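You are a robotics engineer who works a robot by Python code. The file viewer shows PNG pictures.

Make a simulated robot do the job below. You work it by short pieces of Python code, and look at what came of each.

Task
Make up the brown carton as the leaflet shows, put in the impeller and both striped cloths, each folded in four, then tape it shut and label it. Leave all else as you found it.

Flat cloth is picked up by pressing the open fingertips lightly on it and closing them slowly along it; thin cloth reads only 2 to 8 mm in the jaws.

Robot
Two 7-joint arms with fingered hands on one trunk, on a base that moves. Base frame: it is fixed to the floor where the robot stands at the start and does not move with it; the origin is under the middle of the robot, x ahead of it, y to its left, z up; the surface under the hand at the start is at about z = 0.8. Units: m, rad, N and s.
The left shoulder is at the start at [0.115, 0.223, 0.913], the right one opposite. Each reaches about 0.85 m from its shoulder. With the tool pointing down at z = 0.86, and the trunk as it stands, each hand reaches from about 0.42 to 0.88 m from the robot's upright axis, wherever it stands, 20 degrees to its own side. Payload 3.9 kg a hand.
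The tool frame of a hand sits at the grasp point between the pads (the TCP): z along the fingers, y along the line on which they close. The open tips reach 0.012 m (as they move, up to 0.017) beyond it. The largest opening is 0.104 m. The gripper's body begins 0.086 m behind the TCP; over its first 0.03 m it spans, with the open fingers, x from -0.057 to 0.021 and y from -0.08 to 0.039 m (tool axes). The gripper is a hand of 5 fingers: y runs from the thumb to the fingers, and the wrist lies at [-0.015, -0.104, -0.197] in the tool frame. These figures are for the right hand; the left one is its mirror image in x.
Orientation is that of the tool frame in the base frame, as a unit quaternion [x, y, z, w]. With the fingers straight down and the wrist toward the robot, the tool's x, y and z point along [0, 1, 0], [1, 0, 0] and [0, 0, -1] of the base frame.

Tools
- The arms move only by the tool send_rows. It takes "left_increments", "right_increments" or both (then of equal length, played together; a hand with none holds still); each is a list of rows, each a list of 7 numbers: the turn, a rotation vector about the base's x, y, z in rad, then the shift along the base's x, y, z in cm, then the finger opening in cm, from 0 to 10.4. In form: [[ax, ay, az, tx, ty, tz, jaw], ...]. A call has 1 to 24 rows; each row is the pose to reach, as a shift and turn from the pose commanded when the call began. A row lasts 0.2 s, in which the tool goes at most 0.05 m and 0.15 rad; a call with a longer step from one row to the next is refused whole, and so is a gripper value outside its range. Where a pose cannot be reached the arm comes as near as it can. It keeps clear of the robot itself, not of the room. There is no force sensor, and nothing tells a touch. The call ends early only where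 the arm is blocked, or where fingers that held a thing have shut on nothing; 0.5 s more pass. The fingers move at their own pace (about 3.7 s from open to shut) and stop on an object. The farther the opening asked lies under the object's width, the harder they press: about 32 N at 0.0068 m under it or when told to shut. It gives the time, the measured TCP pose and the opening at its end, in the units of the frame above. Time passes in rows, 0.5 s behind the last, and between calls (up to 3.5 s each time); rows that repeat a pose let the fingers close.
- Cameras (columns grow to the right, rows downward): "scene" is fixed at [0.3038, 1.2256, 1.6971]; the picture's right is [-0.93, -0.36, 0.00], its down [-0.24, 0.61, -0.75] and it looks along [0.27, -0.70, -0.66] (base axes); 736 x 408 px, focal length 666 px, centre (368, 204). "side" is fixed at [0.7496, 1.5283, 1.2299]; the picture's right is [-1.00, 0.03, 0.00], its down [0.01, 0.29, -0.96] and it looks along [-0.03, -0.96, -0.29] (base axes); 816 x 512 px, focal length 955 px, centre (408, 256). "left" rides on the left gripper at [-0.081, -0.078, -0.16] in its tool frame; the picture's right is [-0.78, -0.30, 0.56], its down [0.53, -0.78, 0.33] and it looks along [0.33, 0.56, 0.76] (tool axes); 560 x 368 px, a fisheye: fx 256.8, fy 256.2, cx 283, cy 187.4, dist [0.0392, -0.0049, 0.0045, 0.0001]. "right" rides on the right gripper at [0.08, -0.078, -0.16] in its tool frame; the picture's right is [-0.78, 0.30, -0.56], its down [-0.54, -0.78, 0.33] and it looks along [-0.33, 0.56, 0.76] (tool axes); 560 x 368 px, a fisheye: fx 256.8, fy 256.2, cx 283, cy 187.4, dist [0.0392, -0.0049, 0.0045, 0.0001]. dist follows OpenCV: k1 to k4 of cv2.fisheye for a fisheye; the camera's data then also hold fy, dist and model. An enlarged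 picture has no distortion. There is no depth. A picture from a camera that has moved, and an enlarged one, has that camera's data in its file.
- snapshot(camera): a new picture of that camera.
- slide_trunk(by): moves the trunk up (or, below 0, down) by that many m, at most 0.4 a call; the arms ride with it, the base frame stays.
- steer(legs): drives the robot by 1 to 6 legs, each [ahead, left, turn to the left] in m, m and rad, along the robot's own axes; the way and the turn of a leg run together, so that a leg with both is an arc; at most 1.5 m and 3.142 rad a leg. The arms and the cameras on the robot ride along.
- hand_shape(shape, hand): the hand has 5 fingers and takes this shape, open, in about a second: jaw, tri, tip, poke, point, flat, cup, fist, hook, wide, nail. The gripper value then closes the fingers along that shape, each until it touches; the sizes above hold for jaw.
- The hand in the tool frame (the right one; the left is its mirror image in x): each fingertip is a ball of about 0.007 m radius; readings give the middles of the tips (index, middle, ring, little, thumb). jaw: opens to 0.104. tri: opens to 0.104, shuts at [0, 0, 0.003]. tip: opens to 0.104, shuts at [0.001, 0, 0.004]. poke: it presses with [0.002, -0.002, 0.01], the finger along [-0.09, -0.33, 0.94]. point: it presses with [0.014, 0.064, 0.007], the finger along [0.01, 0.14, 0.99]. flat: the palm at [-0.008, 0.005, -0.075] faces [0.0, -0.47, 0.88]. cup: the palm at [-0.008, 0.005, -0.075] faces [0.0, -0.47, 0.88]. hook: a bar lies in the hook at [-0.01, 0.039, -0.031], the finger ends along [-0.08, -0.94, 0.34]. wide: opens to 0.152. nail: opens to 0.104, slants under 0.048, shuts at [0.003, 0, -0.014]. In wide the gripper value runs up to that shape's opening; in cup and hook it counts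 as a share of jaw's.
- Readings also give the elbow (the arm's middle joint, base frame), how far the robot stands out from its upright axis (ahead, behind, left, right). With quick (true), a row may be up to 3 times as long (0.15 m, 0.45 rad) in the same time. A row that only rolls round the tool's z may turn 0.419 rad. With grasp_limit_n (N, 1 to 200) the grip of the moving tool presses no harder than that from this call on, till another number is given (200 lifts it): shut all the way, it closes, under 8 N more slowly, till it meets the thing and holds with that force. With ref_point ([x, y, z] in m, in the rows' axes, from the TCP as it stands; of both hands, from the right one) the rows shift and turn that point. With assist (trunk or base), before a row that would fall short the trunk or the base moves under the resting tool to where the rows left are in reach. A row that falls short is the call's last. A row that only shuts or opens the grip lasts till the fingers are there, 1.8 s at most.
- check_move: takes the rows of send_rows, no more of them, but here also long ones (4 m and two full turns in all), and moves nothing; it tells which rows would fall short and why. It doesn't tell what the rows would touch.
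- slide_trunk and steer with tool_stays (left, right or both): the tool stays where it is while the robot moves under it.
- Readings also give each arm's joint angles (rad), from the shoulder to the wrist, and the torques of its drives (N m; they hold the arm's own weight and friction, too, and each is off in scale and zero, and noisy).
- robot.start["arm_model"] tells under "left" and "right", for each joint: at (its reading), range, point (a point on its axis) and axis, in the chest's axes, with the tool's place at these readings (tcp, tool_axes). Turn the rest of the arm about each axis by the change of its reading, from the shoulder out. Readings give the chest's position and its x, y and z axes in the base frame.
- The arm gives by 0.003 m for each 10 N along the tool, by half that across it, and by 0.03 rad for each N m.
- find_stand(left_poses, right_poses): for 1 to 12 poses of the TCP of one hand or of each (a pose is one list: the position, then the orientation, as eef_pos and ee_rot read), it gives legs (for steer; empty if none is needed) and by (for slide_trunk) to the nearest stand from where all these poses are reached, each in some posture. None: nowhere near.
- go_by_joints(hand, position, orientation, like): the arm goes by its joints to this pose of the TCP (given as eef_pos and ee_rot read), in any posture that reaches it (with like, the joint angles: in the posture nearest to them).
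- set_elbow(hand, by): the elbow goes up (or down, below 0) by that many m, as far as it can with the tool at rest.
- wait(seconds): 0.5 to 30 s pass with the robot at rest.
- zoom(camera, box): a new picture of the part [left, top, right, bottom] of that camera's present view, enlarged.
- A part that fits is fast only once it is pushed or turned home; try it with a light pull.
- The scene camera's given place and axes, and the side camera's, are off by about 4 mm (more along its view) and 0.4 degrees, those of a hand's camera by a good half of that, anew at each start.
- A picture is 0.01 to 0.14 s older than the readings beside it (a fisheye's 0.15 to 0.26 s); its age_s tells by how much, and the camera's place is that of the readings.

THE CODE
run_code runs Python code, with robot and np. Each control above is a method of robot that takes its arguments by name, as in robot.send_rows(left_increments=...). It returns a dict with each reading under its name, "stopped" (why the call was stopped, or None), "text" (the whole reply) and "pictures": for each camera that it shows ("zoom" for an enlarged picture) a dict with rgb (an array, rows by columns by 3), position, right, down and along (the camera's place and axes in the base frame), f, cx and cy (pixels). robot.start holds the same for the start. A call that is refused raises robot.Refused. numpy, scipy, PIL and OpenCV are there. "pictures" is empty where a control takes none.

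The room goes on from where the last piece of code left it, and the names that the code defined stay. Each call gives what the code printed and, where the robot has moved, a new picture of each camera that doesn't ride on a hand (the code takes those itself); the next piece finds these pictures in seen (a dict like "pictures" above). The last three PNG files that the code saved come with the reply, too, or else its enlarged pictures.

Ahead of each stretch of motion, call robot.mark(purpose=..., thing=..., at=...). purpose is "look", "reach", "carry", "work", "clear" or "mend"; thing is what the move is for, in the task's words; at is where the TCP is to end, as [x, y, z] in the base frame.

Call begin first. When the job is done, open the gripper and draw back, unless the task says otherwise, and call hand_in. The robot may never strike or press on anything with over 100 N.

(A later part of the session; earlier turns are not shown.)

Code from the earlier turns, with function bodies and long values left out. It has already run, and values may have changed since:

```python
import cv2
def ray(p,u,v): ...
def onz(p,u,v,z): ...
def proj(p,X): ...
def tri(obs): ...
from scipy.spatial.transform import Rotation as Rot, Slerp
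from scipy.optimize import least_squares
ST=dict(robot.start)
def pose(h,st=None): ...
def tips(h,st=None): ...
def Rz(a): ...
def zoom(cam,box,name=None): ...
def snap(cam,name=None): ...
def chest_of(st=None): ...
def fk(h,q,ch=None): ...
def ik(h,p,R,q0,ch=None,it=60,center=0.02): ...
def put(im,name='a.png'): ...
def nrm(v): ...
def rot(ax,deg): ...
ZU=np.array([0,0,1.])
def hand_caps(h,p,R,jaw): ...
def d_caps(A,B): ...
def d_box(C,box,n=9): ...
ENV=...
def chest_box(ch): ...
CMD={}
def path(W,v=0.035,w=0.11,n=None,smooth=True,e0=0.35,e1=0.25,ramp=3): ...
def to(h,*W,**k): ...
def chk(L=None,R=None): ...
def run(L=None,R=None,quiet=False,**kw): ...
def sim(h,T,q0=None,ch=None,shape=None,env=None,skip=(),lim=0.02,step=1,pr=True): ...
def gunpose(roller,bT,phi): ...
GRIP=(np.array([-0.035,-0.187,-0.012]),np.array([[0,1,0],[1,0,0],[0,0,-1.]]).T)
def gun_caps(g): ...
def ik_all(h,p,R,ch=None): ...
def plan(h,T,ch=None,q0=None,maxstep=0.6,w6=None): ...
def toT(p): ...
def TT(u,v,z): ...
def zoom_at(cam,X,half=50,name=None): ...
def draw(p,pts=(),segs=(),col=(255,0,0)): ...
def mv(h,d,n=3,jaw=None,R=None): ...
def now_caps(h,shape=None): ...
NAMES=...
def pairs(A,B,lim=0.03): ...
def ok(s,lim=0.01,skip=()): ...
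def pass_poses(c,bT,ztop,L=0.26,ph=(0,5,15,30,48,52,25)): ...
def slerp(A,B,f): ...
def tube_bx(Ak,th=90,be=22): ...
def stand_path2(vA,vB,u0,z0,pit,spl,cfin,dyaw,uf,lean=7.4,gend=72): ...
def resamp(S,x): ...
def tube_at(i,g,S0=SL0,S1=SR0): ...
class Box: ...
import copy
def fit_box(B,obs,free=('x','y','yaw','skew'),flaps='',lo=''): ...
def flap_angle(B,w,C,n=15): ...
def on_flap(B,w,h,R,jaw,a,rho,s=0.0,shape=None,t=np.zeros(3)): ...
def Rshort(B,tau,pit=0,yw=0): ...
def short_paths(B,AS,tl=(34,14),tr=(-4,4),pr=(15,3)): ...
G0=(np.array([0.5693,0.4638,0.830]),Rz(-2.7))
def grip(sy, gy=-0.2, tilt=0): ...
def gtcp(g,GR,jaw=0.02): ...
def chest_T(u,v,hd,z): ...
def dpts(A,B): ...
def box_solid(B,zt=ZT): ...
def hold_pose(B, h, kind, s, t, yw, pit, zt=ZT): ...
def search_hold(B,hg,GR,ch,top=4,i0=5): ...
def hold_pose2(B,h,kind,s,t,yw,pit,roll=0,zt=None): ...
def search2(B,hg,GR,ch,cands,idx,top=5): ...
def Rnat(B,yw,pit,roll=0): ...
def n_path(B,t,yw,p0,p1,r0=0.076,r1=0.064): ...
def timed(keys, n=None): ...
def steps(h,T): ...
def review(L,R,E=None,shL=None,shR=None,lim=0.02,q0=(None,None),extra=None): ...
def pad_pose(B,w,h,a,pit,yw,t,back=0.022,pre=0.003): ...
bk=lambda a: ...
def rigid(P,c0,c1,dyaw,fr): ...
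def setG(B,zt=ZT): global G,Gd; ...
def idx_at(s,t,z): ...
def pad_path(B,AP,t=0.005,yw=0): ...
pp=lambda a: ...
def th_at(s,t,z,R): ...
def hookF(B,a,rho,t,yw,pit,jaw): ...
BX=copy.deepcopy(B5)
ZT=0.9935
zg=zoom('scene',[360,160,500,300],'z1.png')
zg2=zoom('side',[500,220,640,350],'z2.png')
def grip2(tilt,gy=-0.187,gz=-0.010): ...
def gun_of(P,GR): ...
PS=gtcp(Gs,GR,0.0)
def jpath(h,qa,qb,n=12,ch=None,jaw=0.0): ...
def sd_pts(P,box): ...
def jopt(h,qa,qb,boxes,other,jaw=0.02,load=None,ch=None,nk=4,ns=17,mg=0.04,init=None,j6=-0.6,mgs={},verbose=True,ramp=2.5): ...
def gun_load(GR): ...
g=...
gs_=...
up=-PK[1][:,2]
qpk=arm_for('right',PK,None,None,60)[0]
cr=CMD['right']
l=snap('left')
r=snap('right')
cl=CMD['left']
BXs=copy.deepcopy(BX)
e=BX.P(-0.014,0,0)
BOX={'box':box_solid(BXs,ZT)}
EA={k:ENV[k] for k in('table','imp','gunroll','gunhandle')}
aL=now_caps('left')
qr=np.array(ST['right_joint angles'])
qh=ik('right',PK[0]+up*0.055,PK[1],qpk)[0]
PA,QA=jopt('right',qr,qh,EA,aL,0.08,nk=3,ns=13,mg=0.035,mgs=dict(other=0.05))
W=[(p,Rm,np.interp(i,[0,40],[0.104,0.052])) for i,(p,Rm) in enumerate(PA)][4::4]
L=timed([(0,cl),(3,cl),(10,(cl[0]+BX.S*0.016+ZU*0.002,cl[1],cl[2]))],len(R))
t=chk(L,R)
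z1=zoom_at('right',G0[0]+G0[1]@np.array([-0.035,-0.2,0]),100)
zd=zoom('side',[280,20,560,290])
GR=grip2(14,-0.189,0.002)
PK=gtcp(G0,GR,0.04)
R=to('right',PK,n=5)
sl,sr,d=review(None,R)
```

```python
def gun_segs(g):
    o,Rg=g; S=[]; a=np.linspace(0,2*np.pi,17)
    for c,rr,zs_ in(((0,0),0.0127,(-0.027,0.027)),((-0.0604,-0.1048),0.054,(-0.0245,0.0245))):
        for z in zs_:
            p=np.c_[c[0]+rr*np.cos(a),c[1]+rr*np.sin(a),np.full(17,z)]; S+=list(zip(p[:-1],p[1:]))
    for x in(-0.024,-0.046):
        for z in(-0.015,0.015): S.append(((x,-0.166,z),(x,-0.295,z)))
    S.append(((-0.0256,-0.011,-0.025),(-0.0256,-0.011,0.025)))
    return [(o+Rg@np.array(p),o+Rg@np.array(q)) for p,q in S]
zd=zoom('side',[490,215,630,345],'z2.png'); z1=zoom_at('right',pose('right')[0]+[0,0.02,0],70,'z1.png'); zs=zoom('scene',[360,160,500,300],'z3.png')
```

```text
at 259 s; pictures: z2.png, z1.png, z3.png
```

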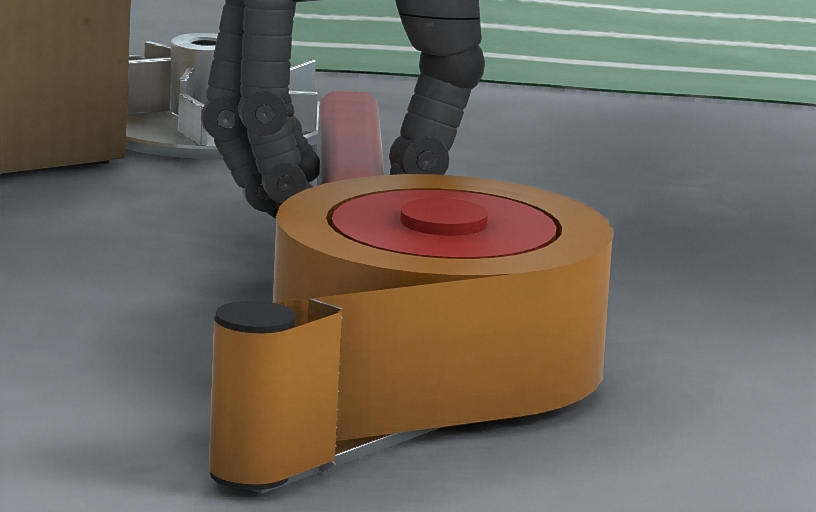

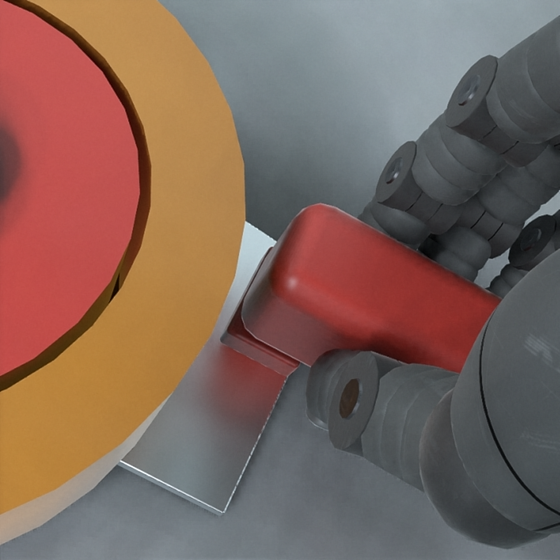

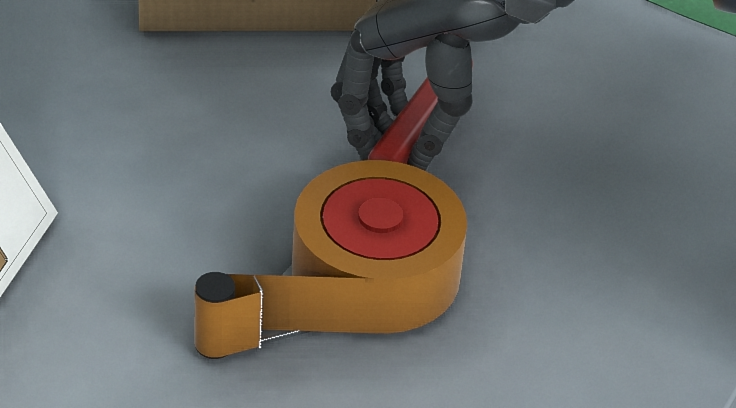

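```python
g1=(onz(zs,215,286,0.857)*[1,1,0]+[0,0,0.83]); rc=onz(zs,380,213,0.862); print(g1,rc,np.degrees(np.arctan2(*(g1-rc)[1::-1]))-np.degrees(np.arctan2(0.1048,0.0604)))
print(onz(zg,237,299,0.857),onz(zg,391,213,0.862))
robot.mark(purpose='carry',thing='tape gun',at=[float(v) for v in PS[0]])
run(None,mv('right',ZU*0.03,4,jaw=0.0)); print(ST['right_fingertips'],ST['right_joint torques'])
zd=zoom('side',[490,195,630,345],'z2.png'); r=snap('right','a.png'); zs=zoom('scene',[360,150,500,300],'z3.png')
```

```text
[0.5853 0.4596 0.83  ] [0.5097 0.3678 0.862 ] -9.524806897882257
[0.5692 0.465  0.857 ] [0.5033 0.3654 0.862 ]
left p [0.7062 0.0867 1.0046] err mm [-1.4 -0.7  7.9] deg [-0.4 -0.2 -0.4] w 0.0488 q [1.417, 0.117, -1.424, 1.374, 0.749, -1.531, 1.377]
right p [0.5251 0.2766 0.8628] err mm [-0.3 -0.1  0.8] deg [-0.4  0.1 -0.1] w 0.0104 q [0.696, 0.225, -1.34, 1.984, 0.19, -1.464, 1.333]
[[0.0059, 0.0146, 0.0033], [-0.0118, 0.0114, 0.0036], [-0.0275, 0.0112, -0.0003], [-0.0431, 0.0084, -0.0124], [0.0027, -0.018, 0.0033]] [11.53, -4.06, 5.52, 5.37, -0.88, 0.91, 0.36]
at 261 s; pictures: scene, side, z2.png, a.png, z3.png
```

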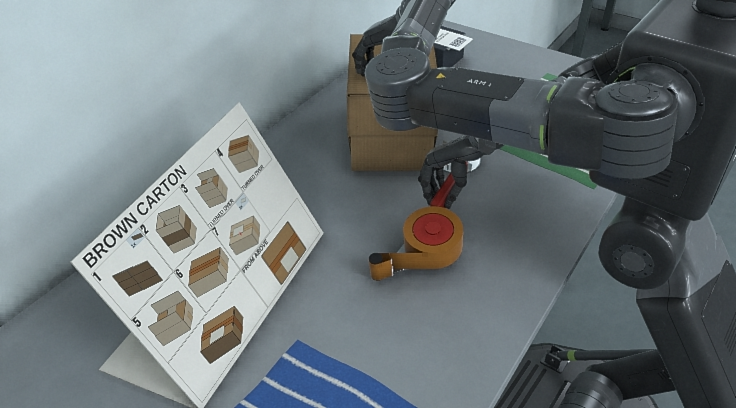

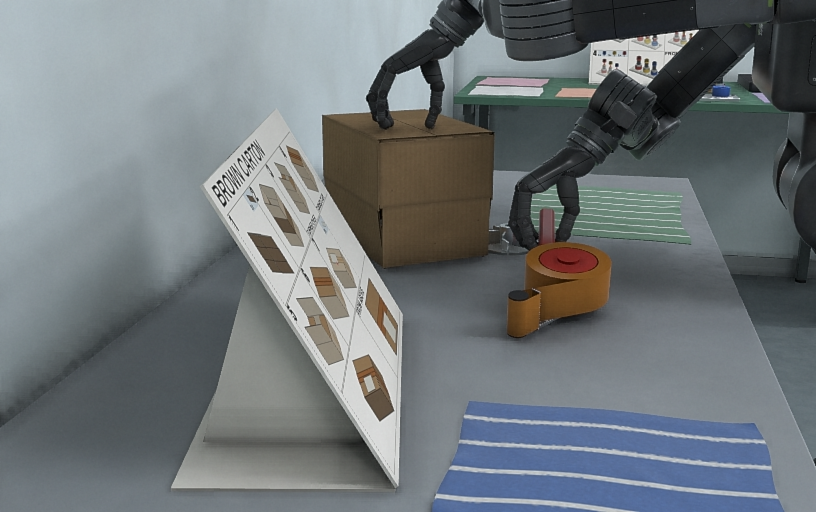

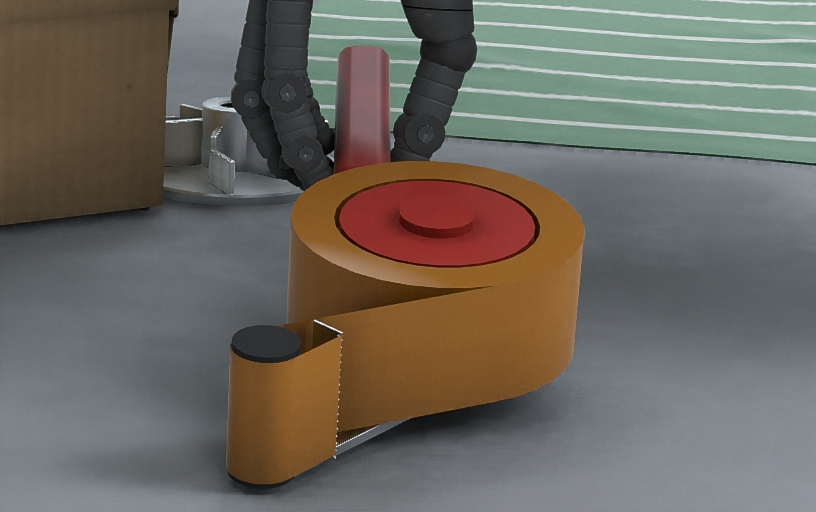

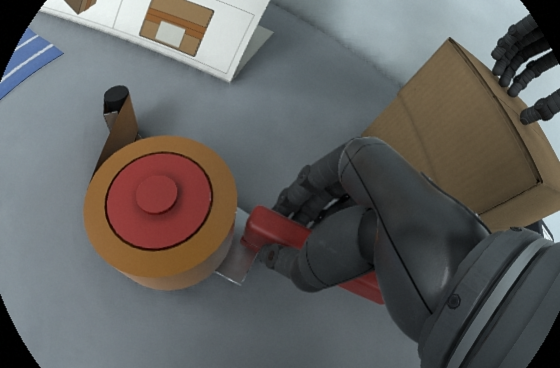

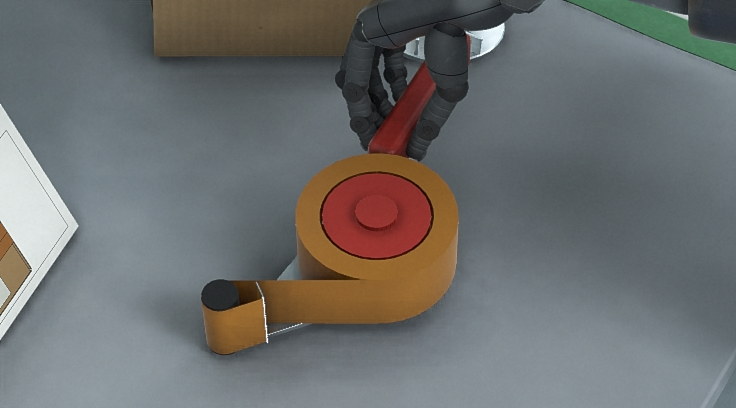

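```python
GF={}
for k,a,b_ in(('roller',(237,299),(272,301)),('hub',(391,213),(422,187)),('tipT',(284,301),(355,292)),('root',(276,286),(318,283)),('tipB',(282,358),(346,445))):
    X=tri([(zg,*a),(zg2,*b_)]); X=X[0] if isinstance(X,tuple) else X; GF[k]=G0[1].T@(X-G0[0]); print(k,GF[k].round(4))
zr=zoom('right',[60,70,300,310],'z1.png')
```

```text
roller [-0.0001  0.0007  0.0262]
hub [-0.0604 -0.1045  0.029 ]
tipT [-0.0263 -0.0096  0.0256]
root [-0.0167 -0.0205  0.0245]
tipB [-0.0263 -0.0096 -0.0243]
at 261 s; pictures: z1.png
```

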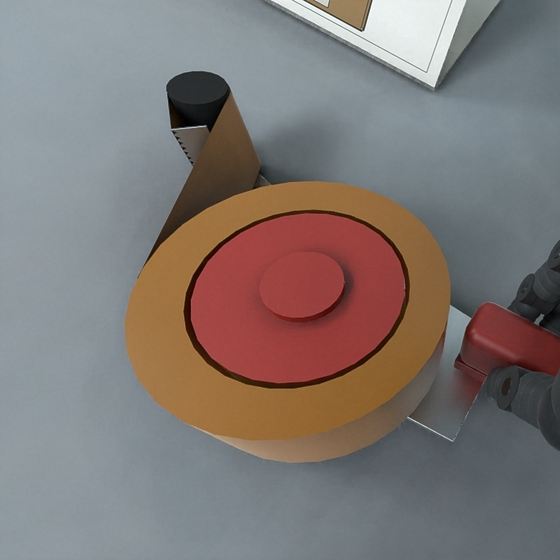

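```python
def red_disc(p,uv):
    im=np.asarray(p['rgb']).astype(float); R_,G_,B_=im[...,0],im[...,1],im[...,2]
    m=((R_>1.7*G_)&(B_>0.72*G_)&(R_>55)).astype(np.uint8); m=cv2.morphologyEx(m,cv2.MORPH_OPEN,np.ones((3,3),np.uint8))
    n,lab=cv2.connectedComponents(m); ys,xs=np.nonzero(m); k=np.argmin((xs-uv[0])**2+(ys-uv[1])**2); mm=(lab==lab[ys[k],xs[k]]).astype(np.uint8)
    c=max(cv2.findContours(mm,cv2.RETR_EXTERNAL,cv2.CHAIN_APPROX_NONE)[0],key=len)[:,0].astype(float); return c[::max(1,len(c)//50)]
GD=dict(r=0.0355,z=0.0245)
def fit_gun(g0,pts,discs,cal=False):
    rays=[np.array([ray(p,u,v) for u,v in c]) for p,c in discs]
    def res(x):
        o=g0[0]+x[:3]; Rg=Rot.from_rotvec(x[3:6]).as_matrix()@g0[1]; rd,zz=(x[6],x[7]) if cal else (GD['r'],GD['z']); out=[]
        for p,k,u,v in pts:
            X=o+Rg@GF[k]; out+=list((proj(p,X)-[u,v])*np.linalg.norm(X-p['position'])/p['f']*1000)
        for (p,c),D in zip(discs,rays):
            C=Rg.T@(np.array(p['position'])-o); Dl=D@Rg; s=(zz-C[2])/Dl[:,2]; Q=C+Dl*s[:,None]
            out+=list((np.hypot(Q[:,0]-GF['hub'][0],Q[:,1]-GF['hub'][1])-rd)*1000*0.3)
        return np.array(out)
    s=least_squares(res,np.r_[np.zeros(6),[GD['r'],GD['z']] if cal else []],loss='soft_l1',x_scale=0.01)
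    if cal: GD['r'],GD['z']=s.x[6:8]; print(GD)
    print('gun res',np.abs(s.fun[:2*len(pts)]).max().round(1) if pts else '',(np.abs(s.fun[2*len(pts):]).mean()/0.3).round(2) if discs else '')
    return g0[0]+s.x[:3],Rot.from_rotvec(s.x[3:6]).as_matrix()@g0[1]
def grip_of(g,P=None):
    p,R=P or pose('right'); G_=(g[1].T@(p-g[0]),g[1].T@R); print('grip pos',G_[0].round(4),'rot xyz',Rot.from_matrix(G_[1]@GRIP[1].T).as_euler('xyz',degrees=True).round(1)); return G_
print(np.shape(ray(zr,10,10)))
g=gun_of(pose('right'),GR)
pts=[(zr,'roller',198,88),(zr,'hub',302,284),(zr,'tipT',171,129),(zs,'roller',219,295),(zs,'hub',376,211),(zd,'roller',265,341),(zd,'hub',437,212),(zd,'tipT',342,333),(zd,'tipB',335,458)]
discs=[(zr,red_disc(zr,(302,330))),(zs,red_disc(zs,(376,240))),(zd,red_disc(zd,(437,250)))]
g=fit_gun(g,pts,discs,True); GRn=grip_of(g); print(g[0],g[1])
g2=fit_gun(g,pts[:3],discs[:1]); grip_of(g2); print(g2[0]-g[0])
put(draw(zr,segs=gun_segs(g)),'z1.png')
```

```text
(2, 3)
Traceback (most recent call last):
  File "code154", line 27, in <module>
    g=fit_gun(g,pts,discs,True); GRn=grip_of(g); print(g[0],g[1])
  File "code154", line 17, in fit_gun
    s=least_squares(res,np.r_[np.zeros(6),[GD['r'],GD['z']] if cal else []],loss='soft_l1',x_scale=0.01)
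  File "code154", line 14, in res
    C=Rg.T@(np.array(p['position'])-o); Dl=D@Rg; s=(zz-C[2])/Dl[:,2]; Q=C+Dl*s[:,None]
                                                             ~~^^^^^
IndexError: index 2 is out of bounds for axis 1 with size 2
at 261 s; pictures: none, as the robot has not moved
```

```python
def fit_gun(g0,pts,discs,cal=False):
    rays=[np.array([ray(p,u,v)[1] for u,v in c]) for p,c in discs]
    def res(x):
        o=g0[0]+x[:3]; Rg=Rot.from_rotvec(x[3:6]).as_matrix()@g0[1]; rd,zz=(x[6],x[7]) if cal else (GD['r'],GD['z']); out=[]
        for p,k,u,v in pts:
            X=o+Rg@GF[k]; out+=list((proj(p,X)-[u,v])*np.linalg.norm(X-p['position'])/p['f']*1000)
        for (p,c),D in zip(discs,rays):
            C=Rg.T@(np.array(p['position'])-o); Dl=D@Rg; s=(zz-C[2])/Dl[:,2]; Q=C+Dl*s[:,None]
            out+=list((np.hypot(Q[:,0]-GF['hub'][0],Q[:,1]-GF['hub'][1])-rd)*1000*0.3)
        return np.array(out)
    s=least_squares(res,np.r_[np.zeros(6),[GD['r'],GD['z']] if cal else []],loss='soft_l1',x_scale=0.01)
    if cal: GD['r'],GD['z']=s.x[6:8]; print(GD)
    print('gun res',np.abs(s.fun[:2*len(pts)]).max().round(1) if pts else '',(np.abs(s.fun[2*len(pts):]).mean()/0.3).round(2) if discs else '')
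    return g0[0]+s.x[:3],Rot.from_rotvec(s.x[3:6]).as_matrix()@g0[1]
g=fit_gun(g,pts,discs,True); GRn=grip_of(g); print(g[0],g[1])
g2=fit_gun(g,pts[:3],discs[:1]); grip_of(g2); print(g2[0]-g[0])
put(draw(zr,segs=gun_segs(g)),'z1.png')
```

```text
{'r': np.float64(0.036020631960823196), 'z': np.float64(0.025196925991408377)}
gun res 2.0 0.79
grip pos [-0.033  -0.1893  0.0043] rot xyz [22.3 -0.4  6.3]
[0.5872 0.4556 0.8302] [[ 0.9876  0.1563  0.0164]
 [-0.157   0.9761  0.1505]
 [ 0.0075 -0.1512  0.9885]]
gun res 0.7 0.2
grip pos [-0.0311 -0.189   0.0034] rot xyz [22.8  0.7  6.6]
[-0.0009 -0.0003  0.0003]
at 261 s; pictures: z1.png
```

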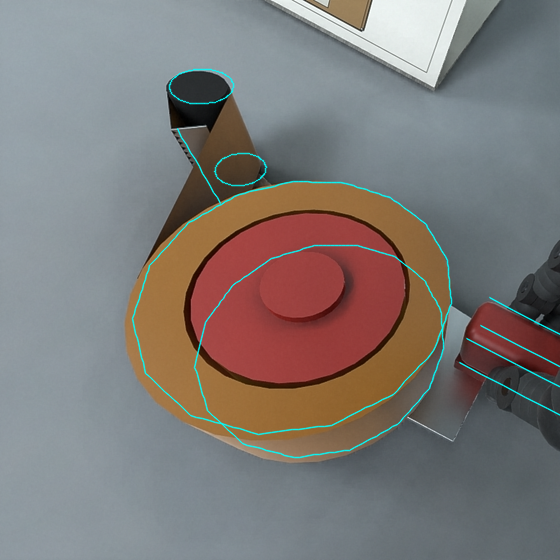

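```python
def GRt(tilt): return (GRn[0],rot([1,0,0],tilt-22.3)@GRn[1])
for tl in(35,45,50,55,60,65):
    hd=gun_load(GRt(tl))[1]; hd=(hd[0],hd[1]+nrm(hd[1]-hd[0])*0.0,0.0145); C=hand_caps('right',np.zeros(3),np.eye(3),0.015)
    print(tl,sorted((round(float(d_caps([hd],[c])),3),n) for c,n in zip(C,NAMES) if n not in('idx2','mid2','th2','ring2'))[:3])
aL=now_caps('left'); BXs=copy.deepcopy(BX); e=BX.P(-0.004,0,0); BXs.x,BXs.y=e[:2]; BOX={'box':box_solid(BXs,ZT)}
EB={k:ENV[k] for k in('table','block','imp','wall')}; EB.update(BOX)
cr=CMD['right']; Pup=(TT(0.435,0.35,0.985),Rz(8)@cr[1],0.0)
s=sim('right',to('right',Pup)); qup=s[-1][0]; print(pairs(aL,s[-1][1],0.1),d_box(s[-1][1][:17],chest_box(chest_of())),toT(gun_of(Pup,GRt(52))[0]))
GR0=GRt(12); Gs=gunpose(BX.P(-0.09,-0.143-0.045,ZT+0.035),BX.T,8); PE=gtcp(Gs,GR0,0.0); s_=ik_all('right',PE[0],PE[1])
k=np.where((s_[0][:,5]<0)&(s_[0][:,6]<-2))[0]; k=k[s_[1][k].argmax()]; qe=s_[0][k]; print(qe.round(2),s_[3][k],s_[1][k])
init=[[0.9,0.6,-1.3,2.3,0.4,-1.7,0.9],[1.0,0.9,-1.1,2.2,0.8,-1.7,0.0],[1.1,0.9,-0.9,2.0,1.1,-1.6,-1.0],[1.2,0.8,-0.5,1.5,1.5,-1.6,-2.0]]
PC,QC=jopt('right',qup,qe,EB,aL,0.015,gun_load(GRt(54))+gun_load(GRt(30))[:1]+gun_load(GRt(30))[2::2],init=init,mgs=dict(table=0.035,imp=0.025,chest=0.05,other=0.045))
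for (p,Rm),q in list(zip(PC,QC))[::4]:
    g=gun_of((p,Rm),GRt(54)); print(toT(p).round(2),'roller',toT(g[0]).round(2),'gZz %.2f gXz %.2f'%(g[1][2,2],g[1][2,0]),q.round(1),'elbow',fk('right',q)[2][3].round(2))
```

```text
35 [(0.003, 'lit2'), (0.019, 'th1'), (0.026, 'lit1')]
45 [(0.006, 'lit2'), (0.013, 'th1'), (0.018, 'palm3')]
50 [(0.008, 'lit2'), (0.01, 'palm3'), (0.01, 'th1')]
55 [(0.002, 'palm3'), (0.008, 'th1'), (0.011, 'lit1')]
60 [(-0.005, 'palm3'), (0.005, 'th1'), (0.009, 'lit1')]
65 [(-0.01, 'palm3'), (0.002, 'palm2'), (0.002, 'th1')]
right n 7 ikerr 0.0000 margin 0.26 q [ 1.26  0.37 -1.49  2.25  0.68 -1.45  1.56] {'gunroll': (0.019, 0), 'gunhandle': (0.012, 0)}
[(0.075, 'fore', 'palm1'), (0.079, 'fore', 'idx1'), (0.083, 'fore', 'flange'), (0.083, 'fore', 'palm2'), (0.084, 'fore', 'mid1')] 0.09869097031896439 [0.4395 0.5005 0.8655]
[ 1.23  0.63 -0.23  0.93  1.76 -1.65 -2.66] 24.000000000000004 0.34189919067356467
cost 1.28 {'table': 0.034, 'box': 0.037, 'other': 0.042} margin 0.26 J6max -1.45
[0.44 0.35 0.99] roller [0.44 0.5  0.86] gZz 0.77 gXz 0.01 [ 1.3  0.4 -1.5  2.3  0.7 -1.5  1.6] elbow [ 0.39 -0.12  1.13]
[0.43 0.31 1.  ] roller [0.4  0.44 0.86] gZz 0.67 gXz -0.08 [ 1.3  0.4 -1.3  2.2  0.9 -1.5  1.2] elbow [ 0.37 -0.14  1.13]
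[0.43 0.27 1.02] roller [0.36 0.35 0.86] gZz 0.58 gXz -0.17 [ 1.3  0.5 -1.2  2.2  1.2 -1.5  0.7] elbow [ 0.36 -0.16  1.14]
[0.43 0.21 1.02] roller [0.34 0.24 0.85] gZz 0.48 gXz -0.28 [ 1.3  0.6 -1.2  2.2  1.3 -1.6  0.3] elbow [ 0.34 -0.19  1.15]
[0.44 0.14 1.03] roller [0.36 0.13 0.86] gZz 0.40 gXz -0.37 [ 1.3  0.7 -1.1  2.2  1.4 -1.7 -0.2] elbow [ 0.31 -0.21  1.16]
[0.48 0.09 1.06] roller [0.42 0.05 0.89] gZz 0.33 gXz -0.40 [ 1.3  0.8 -1.   2.1  1.5 -1.7 -0.6] elbow [ 0.28 -0.23  1.17]
[0.53 0.04 1.1 ] roller [ 0.49 -0.01  0.92] gZz 0.23 gXz -0.39 [ 1.3  0.9 -0.9  2.   1.5 -1.7 -1. ] elbow [ 0.26 -0.24  1.18]
[ 0.58 -0.    1.13] roller [ 0.58 -0.04  0.95] gZz 0.10 gXz -0.38 [ 1.3  0.9 -0.8  1.8  1.6 -1.7 -1.5] elbow [ 0.26 -0.24  1.18]
[ 0.63 -0.02  1.16] roller [ 0.66 -0.04  0.97] gZz -0.07 gXz -0.33 [ 1.3  0.9 -0.6  1.5  1.6 -1.7 -1.9] elbow [ 0.27 -0.24  1.17]
[ 0.68 -0.03  1.2 ] roller [ 0.75 -0.01  1.02] gZz -0.35 gXz -0.24 [ 1.2  0.7 -0.4  1.2  1.7 -1.7 -2.3] elbow [ 0.3  -0.22  1.16]
[ 0.72 -0.04  1.22] roller [0.83 0.05 1.08] gZz -0.66 gXz -0.14 [ 1.2  0.6 -0.2  0.9  1.8 -1.7 -2.7] elbow [ 0.32 -0.2   1.15]
at 261 s; pictures: none, as the robot has not moved
```

```python
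R=to('right',Pup,n=9); sl,sr,d=review(None,R); assert d>0.05
run(None,R); print(ST['right_fingertips'],ST['right_joint torques'])
zd=zoom('side',[450,90,690,350],'z2.png'); r=snap('right','a.png')
```

```text
right n 9 ikerr 0.0000 margin 0.26 q [ 1.28  0.37 -1.52  2.25  0.69 -1.44  1.58] {'gunroll': (0.017, 0), 'gunhandle': (0.009, 0)}
 arms (0.075, 'fore', 'palm1') row 8
 chest 0.099 steps None (np.float64(0.021), np.float64(0.023))
left p [0.7063 0.0867 1.0046] err mm [-1.3 -0.7  7.9] deg [-0.4 -0.2 -0.2] w 0.0488 q [1.419, 0.119, -1.422, 1.374, 0.75, -1.532, 1.375]
right p [0.4996 0.2487 0.9858] err mm [ 0.  -0.6  0.8] deg [-0.2  0.2 -0.2] w 0.01 q [0.876, 0.271, -1.148, 2.262, 0.527, -1.7, 1.234]
[[0.0062, 0.0129, 0.0044], [-0.0108, 0.0117, 0.0043], [-0.0275, 0.0112, -0.0003], [-0.0433, 0.0077, -0.013], [0.0003, -0.0186, 0.0029]] [12.48, -2.56, 6.03, 3.66, -0.86, 1.2, 0.37]
at 263 s; pictures: scene, side, z2.png, a.png
```

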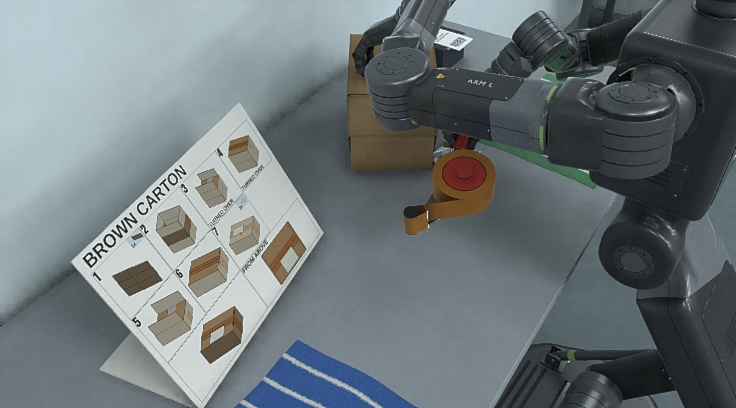

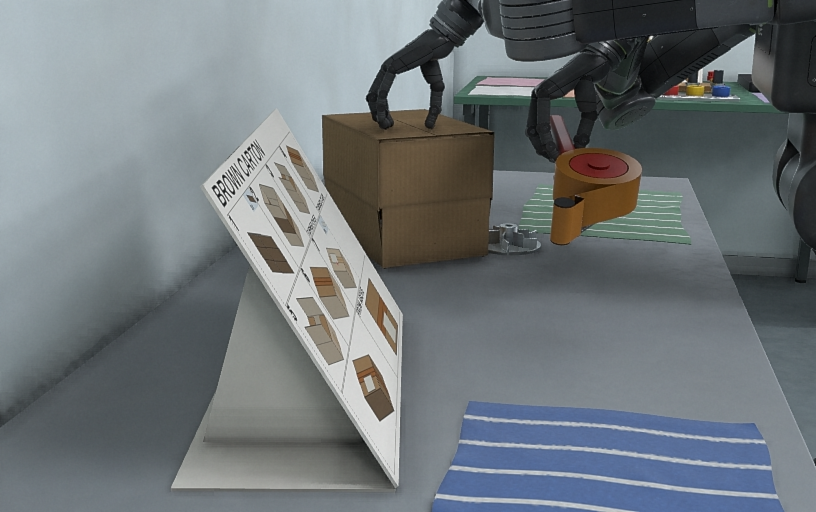

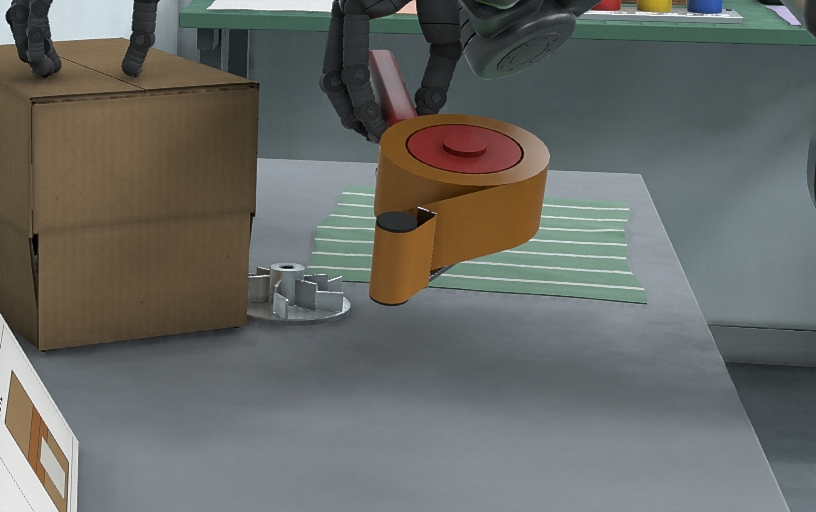

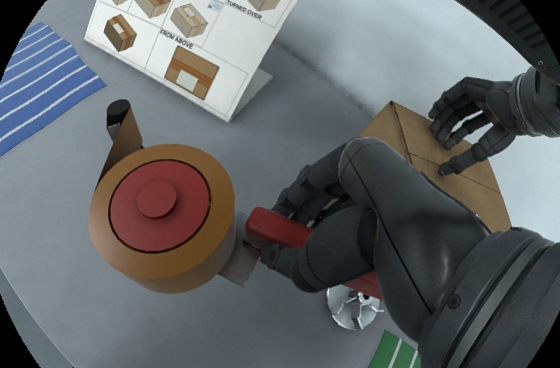

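```python
def track(GRp,pts=(),name=None,prior=1.0):
    P=pose('right'); g0=gun_of(P,GRp); z=zoom('right',[50,60,310,320]); c=red_disc(z,proj(z,g0[0]+g0[1]@(GF['hub']+[0.025,0,0])))
    D=np.array([ray(z,u,v)[1] for u,v in c])
    def res(x):
        o=g0[0]+x[:3]; Rg=Rot.from_rotvec(x[3:6]).as_matrix()@g0[1]; C=Rg.T@(np.array(z['position'])-o); Dl=D@Rg; Q=C+Dl*((GD['z']-C[2])/Dl[:,2])[:,None]
        out=list((np.hypot(Q[:,0]-GF['hub'][0],Q[:,1]-GF['hub'][1])-GD['r'])*1000)+list((Rg.T@(P[0]-o)-GRp[0])*1000*[1,0.3,0.3]*prior)
        for k,u,v in pts:
            X=o+Rg@GF[k]; out+=list((proj(z,X)-[u,v])*np.linalg.norm(X-z['position'])/z['f']*3000)
        return np.array(out)
    s=least_squares(res,np.zeros(6),loss='soft_l1',x_scale=0.01); g=(g0[0]+s.x[:3],Rot.from_rotvec(s.x[3:6]).as_matrix()@g0[1])
    print('disc res %.2f'%np.abs(s.fun[:len(D)]).mean(),end=' '); G_=grip_of(g,P)
    if name: put(draw(z,pts=[g[0]+g[1]@GF[k] for k in('roller','tipT','hub')],segs=gun_segs(g)),name)
    return g,G_
g,GRn=track(GRn,name='z1.png')
qn=np.array(ST['right_joint angles'])
GR0=GRt(18); Gs=gunpose(BX.P(-0.05,-0.143-0.045,ZT+0.04),BX.T,10); PE=gtcp(Gs,GR0,0.0); s_=ik_all('right',PE[0],PE[1])
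k=np.where((s_[0][:,5]<0)&(s_[0][:,6]<-2))[0]; k=k[s_[1][k].argmax()]; qe=s_[0][k]; print(qe.round(2),s_[3][k],s_[1][k])
PC,QC=jopt('right',qn,qe,EB,aL,0.015,gun_load(GRn)+gun_load(GRt(45))[:1]+gun_load(GRt(45))[2::2],init=init,mgs=dict(table=0.04,imp=0.03,chest=0.06,other=0.055))
W=[(p,Rm,0.0) for p,Rm in PC][4::4]; W[-1]=PE
R=to('right',*W,v=0.03,w=0.11); sl,sr,d=review(None,R,BOX,extra=[gun_caps(gun_of(P,GRn)) for P in R],lim=0.05); print([a[0][5].round(2) for a in sr])
t=chk(None,R)
```

```text
disc res 0.15 grip pos [-0.033  -0.19    0.0054] rot xyz [26.9  0.   5. ]
[ 1.47  0.62 -0.66  0.76  1.87 -1.57 -2.59] 42.0 0.41537818402396676
cost 1.84 {'table': 0.038, 'imp': 0.043, 'other': 0.053} margin 0.25 J6max -1.50
right n 47 ikerr 0.0001 margin 0.25 q [ 1.46  0.6  -0.59  0.76  1.81 -1.59 -2.58] {}
 arms (0.046, 'fore', 'palm3') row 10
 chest 0.075 steps None (np.float64(0.029), np.float64(0.108))
  left {'box': (-0.0, 0)}
  right {}
[np.float64(-1.57), np.float64(-1.48), np.float64(-1.41), np.float64(-1.36), np.float64(-1.31), np.float64(-1.28), np.float64(-1.26), np.float64(-1.24), np.float64(-1.23), np.float64(-1.23), np.float64(-1.23), np.float64(-1.23), np.float64(-1.24), np.float64(-1.25), np.float64(-1.26), np.float64(-1.27), np.float64(-1.29), np.float64(-1.32), np.float64(-1.34), np.float64(-1.36), np.float64(-1.38), np.float64(-1.41), np.float64(-1.43), np.float64(-1.46), np.float64(-1.49), np.float64(-1.52), np.float64(-1.55), np.float64(-1.58), np.float64(-1.61), np.float64(-1.62), np.float64(-1.63), np.float64(-1.62), np.float64(-1.62), np.float64(-1.61), np.float64(-1.6), np.float64(-1.59), np.float64(-1.58), np.float64(-1.58), np.float64(-1.58), np.float64(-1.57), np.float64(-1.57), np.float64(-1.58), np.float64(-1.58), np.float64(-1.58), np.float64(-1.58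), np.float64(-1.59), np.float64(-1.59)]
check 47 rows: every row is in reach
right fingertips at the last pose, as now bent (base frame): [[0.731, -0.158, 1.217], [0.736, -0.153, 1.233], [0.737, -0.149, 1.249], [0.73, -0.148, 1.268], [0.742, -0.185, 1.23]]
at 263 s; pictures: scene, side, z1.png
```

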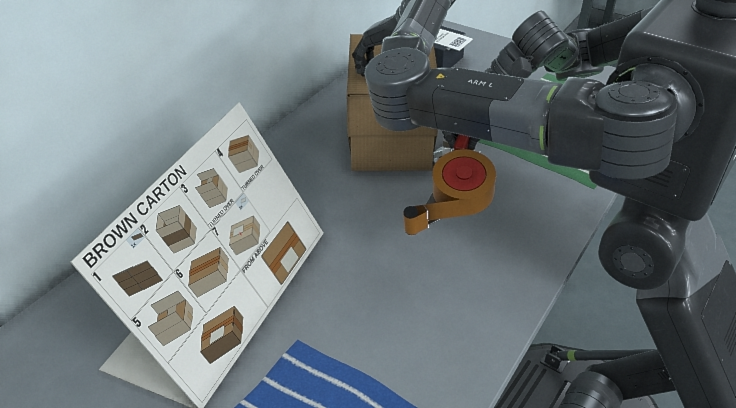

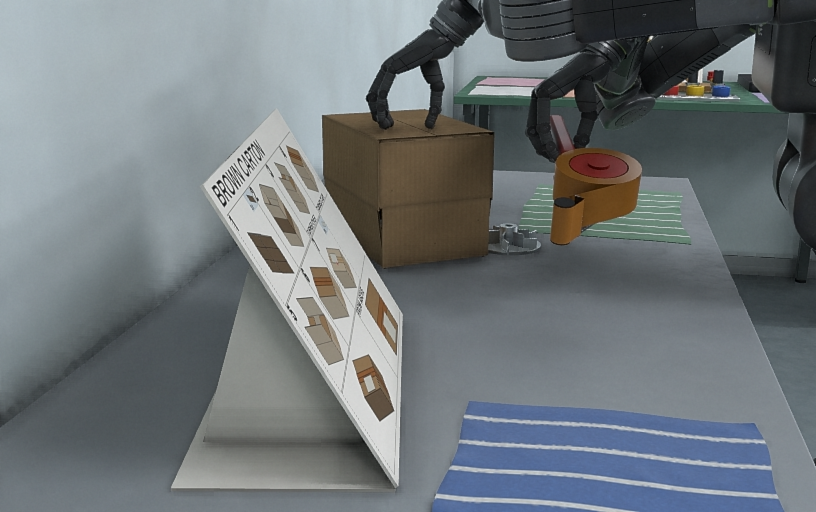

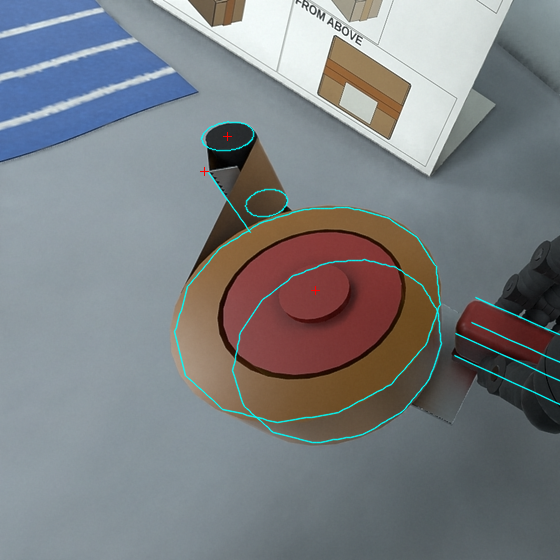

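```python
R=to('right',*W,v=0.04,w=0.135); print(len(R),steps('right',R)); h=len(R)//2
run(None,R[:h]); g,Gm=track(GRn); print(toT(g[0]),pairs(now_caps('left'),now_caps('right'),0.1)[:1])
assert abs(Gm[0][1]+0.19)<0.006 and ST['right_joint angles'][5]<-0.9
run(None,R[h:]); g,GRn=track(Gm,name='z1.png'); print(BX.inv(g[0]),ST['right_fingertips'])
```

```text
38 (np.float64(0.04), np.float64(0.134))
left p [0.7065 0.0866 1.0046] err mm [-1.1 -0.8  7.9] deg [-0.3 -0.1 -0.2] w 0.0488 q [1.421, 0.119, -1.422, 1.375, 0.75, -1.534, 1.375]
right p [0.4847 0.0659 1.0471] err mm [ 0.1 -0.3  0.2] deg [0.9 0.  0.1] w 0.0104 q [1.482, 0.581, -1.335, 2.238, 1.435, -1.747, -0.953]
disc res 0.14 grip pos [-0.033  -0.1897  0.0038] rot xyz [28.3 -2.5  7.2]
[0.3958 0.0349 0.923 ] [(0.056, 'wrist', 'flange')]
left p [0.7069 0.0862 1.0046] err mm [-0.7 -1.2  7.9] deg [-0.2 -0.2 -0. ] w 0.0488 q [1.419, 0.12, -1.422, 1.377, 0.749, -1.534, 1.377]
right p [ 0.733  -0.1686  1.2274] err mm [-0.7 -0.2  1.1] deg [0.2 0.1 0.1] w 0.0096 q [1.567, 0.705, -0.99, 0.799, 2.143, -1.456, -2.615]
disc res 0.13 grip pos [-0.033  -0.19    0.0038] rot xyz [24.9 -0.7  3.4]
[-0.0439 -0.1926  1.035 ] [[0.0083, 0.0143, 0.0046], [-0.0098, 0.0128, 0.0048], [-0.027, 0.0106, 0.0], [-0.0416, 0.0083, -0.0128], [0.0001, -0.0162, 0.0023]]
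at 272 s; pictures: scene, side, z1.png
```

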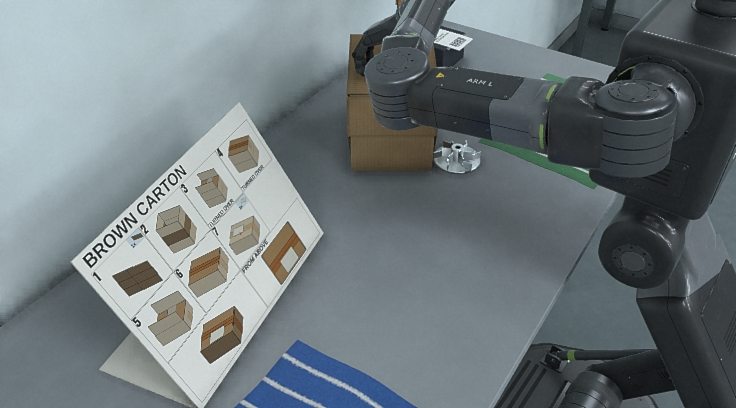

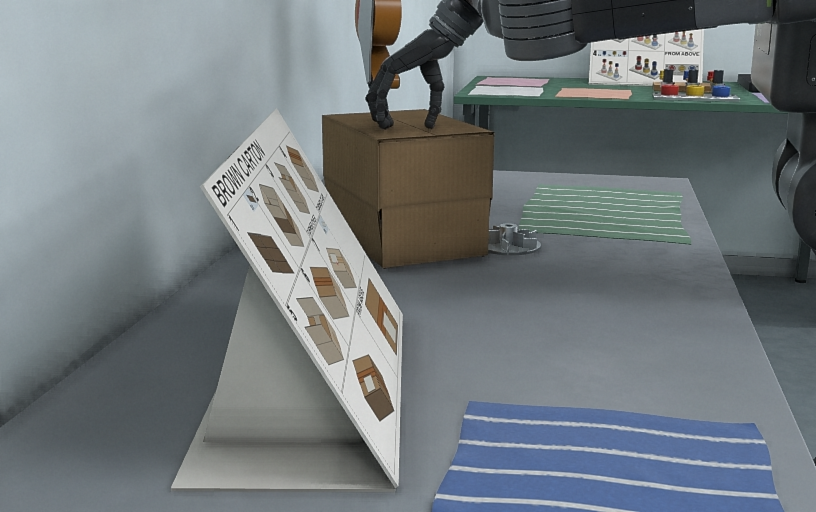

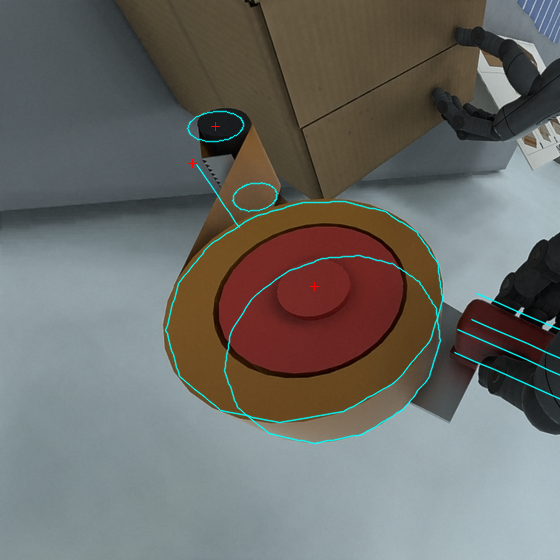

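```python
g,GRn=track(GRn,pts=[('roller',224,124),('tipT',202,160)],prior=0.2); print(BX.inv(g[0]))
l=snap('left'); r=snap('right'); zd=zoom('side',[280,20,560,290],'z2.png')
put(np.hstack([draw(l,segs=BX.segs((1,))),draw(r,segs=BX.segs((1,)))]),'a.png')
G=pass_poses([BX.x-0.004,BX.y-0.0015],BX.T,ZT,ph=(12,14,20,32,48,52,25)); Gd=[(p,R) for p,R,_ in path([(g_[0],g_[1],0) for g_ in G],v=0.05,w=0.2)]
for v,hd in((0.302,-3.4),(0.26,-3.4),(0.22,-3.4),(0.26,5),(0.302,8)):
  print(v,hd,[(z,plan('right',[gtcp(x,GRn) for x in Gd],chest_T(0.116,v,hd,z),w6=-1)[1]) for z in(1.228,1.19,1.15)])
```

```text
disc res 0.14 grip pos [-0.0302 -0.1891  0.0035] rot xyz [25.3  0.2  5.6]
[-0.0439 -0.1879  1.0362]
0.302 -3.4 [(1.228, 'margin 0.38 swivel 29..59'), (1.19, 'margin 0.36 swivel 29..66'), (1.15, 'margin 0.35 swivel 36..72')]
0.26 -3.4 [(1.228, 'margin 0.35 swivel 29..59'), (1.19, 'margin 0.34 swivel 29..66'), (1.15, 'margin 0.32 swivel 36..72')]
0.22 -3.4 [(1.228, 'margin 0.28 swivel 42..78'), (1.19, 'margin 0.27 swivel 48..84'), (1.15, 'margin 0.28 swivel 48..96')]
0.26 5 [(1.228, 'margin 0.37 swivel 36..66'), (1.19, 'margin 0.35 swivel 36..72'), (1.15, 'margin 0.35 swivel 42..78')]
0.302 8 [(1.228, 'margin 0.33 swivel 36..66'), (1.19, 'margin 0.32 swivel 36..72'), (1.15, 'margin 0.32 swivel 36..78')]
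at 272 s; pictures: z2.png, a.png
```

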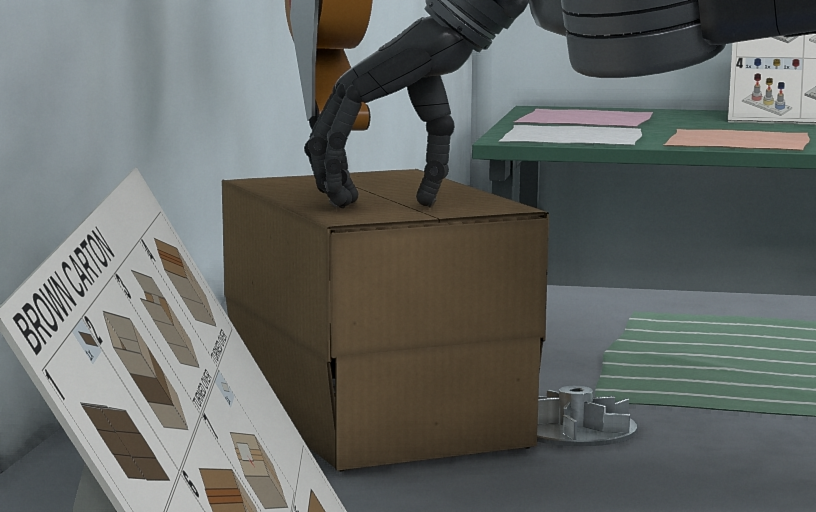

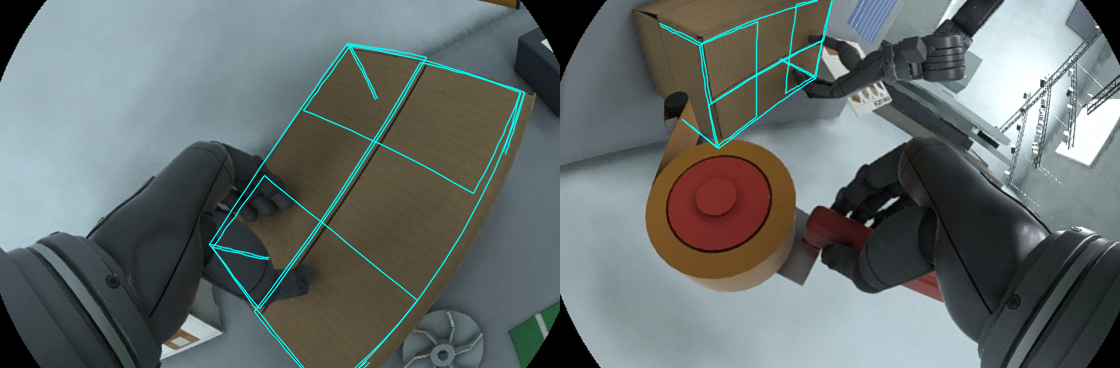

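```python
zl=zoom('left',[320,20,560,200],'z1.png'); zr=zoom('right',[60,0,260,170],'z2.png'); zl2=zoom('left',[170,200,400,368],'z3.png')
```

```text
at 272 s; pictures: z1.png, z2.png, z3.png
```

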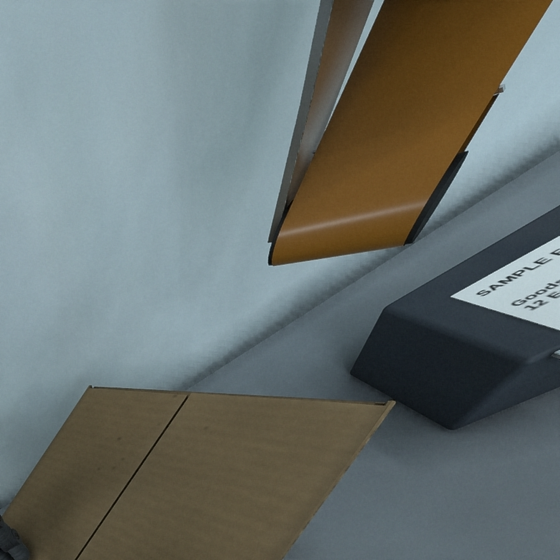

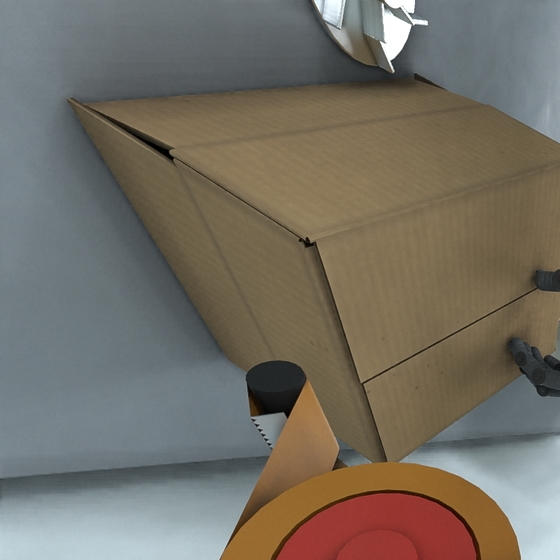

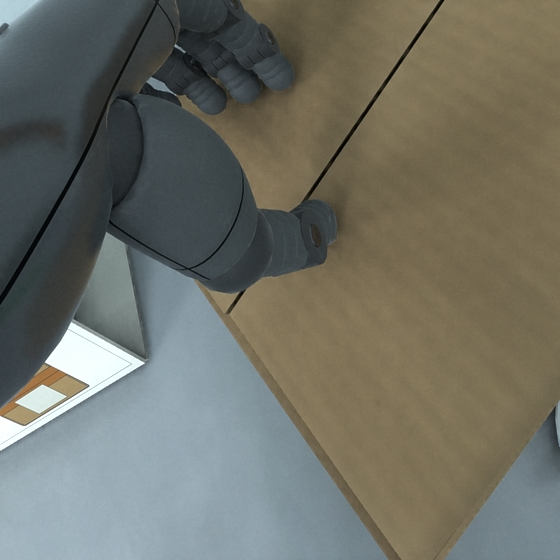

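```python
def tr(*o):
    X=tri(list(o)); return X[0] if isinstance(X,tuple) else X
sR=tr((zl,188,394),(zr,363,383)); sL=tr((zl2,229,314),(zd,438,219)); cN=tr((zl,395,402),(zr,311,243)); 
print('seam R',BX.inv(sR),'seam L',BX.inv(sL),'near R corner',BX.inv(cN),'far R',BX.inv(onz(zl,90,386,0.9945)))
for u,v in((77,558),(130,472)): print(BX.inv(onz(zl,u,v,sR[2])))
for u,v in((441,0),(305,200),(229,314)): print(BX.inv(onz(zl2,u,v,sR[2])))
print('L wall top',[BX.inv(onz(zl2,u,v,0.9905)).round(4) for u,v in((200,288),(388,558))],'L flap end',[BX.inv(onz(zl2,u,v,0.9945)).round(4) for u,v in((400,558),)])
print('R wall low corner',BX.inv(onz(zr,172,151,0.892)), 'R wall top',BX.inv(onz(zr,343,378,0.9905)))
print('roller',BX.inv(g[0]+g[1]@GF['roller']),BX.inv(tr((zr,276,378),(zl,441,197))))
```

```text
seam R [-0.0072 -0.1218  0.9959] seam L [-0.0057  0.1281  0.9928] near R corner [-0.0984 -0.126   0.9954] far R [ 0.0838 -0.125   0.9945]
[-0.0079  0.0191  0.9959]
[-0.0037 -0.0548  0.9959]
[-0.0072 -0.0172  0.9959]
[-0.0078  0.0739  0.9959]
[-0.0087  0.1266  0.9959]
L wall top [array([0.0119, 0.134 , 0.9905]), array([-0.0899,  0.1327,  0.9905])] L flap end [array([-0.0922,  0.1272,  0.9945])]
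R wall low corner [-0.1001 -0.1258  0.892 ] R wall top [-0.014  -0.1316  0.9905]
roller [-0.07   -0.1884  1.0344] [-0.0716 -0.1886  1.0353]
at 272 s; pictures: none, as the robot has not moved
```

```python
BP=copy.deepcopy(BX); e=BX.P(-0.007,0.003,0); BP.x,BP.y=e[:2]; BP.skew=0; ZT=0.9945; print(BP)
gl=fit_gun((np.array([0.5872,0.4556,0.8302]),np.array([[0.9876,0.1563,0.0164],[-0.157,0.9761,0.1505],[0.0075,-0.1512,0.9885]])),pts,discs)
def on_gun(g,p,u,v,z):
    o,d=ray(p,u,v); C=g[1].T@(np.array(o)-g[0]); D=g[1].T@d; return (C+D*(z-C[2])/D[2]).round(4)
zs_,zr_,zd_=pts[3][0],pts[0][0],pts[5][0]
print([on_gun(gl,zs_,u,v,-0.027)[:2].tolist() for u,v in((277,281),(297,257),(268,337),(302,324))])
print([on_gun(gl,zr_,u,v,-0.027)[:2].tolist() for u,v in((261,174),(272,183),(451,306),(472,318),(453,440),(409,418))])
print([on_gun(gl,zd_,u,v,-0.027)[:2].tolist() for u,v in((337,455),(408,419))])
zs=zoom('scene',[370,0,450,50],'z1.png'); z2=zoom('side',[330,0,430,100],'z2.png')
```

```text
Box T[0.6895 0.1779] yaw 20.7 skew 0.0 z0 0.8915 L 0.2590 W 0.1790 up {'N': 91.0, 'F': 90.0, 'L': 91.0, 'R': 91.0} lo {'N': 2.1, 'F': 0.0, 'L': -1.2, 'R': 0.0}
gun res 2.0 0.79
[[-0.006, -0.0596], [-0.0085, -0.0841], [-0.0227, -0.0157], [-0.0381, -0.0354]]
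[[0.003, -0.011], [0.001, -0.02], [-0.0162, -0.1461], [-0.0168, -0.1592], [-0.0754, -0.1803], [-0.0759, -0.1577]]
[[-0.026, -0.0167], [-0.0515, -0.0459]]
at 272 s; pictures: z1.png, z2.png
```

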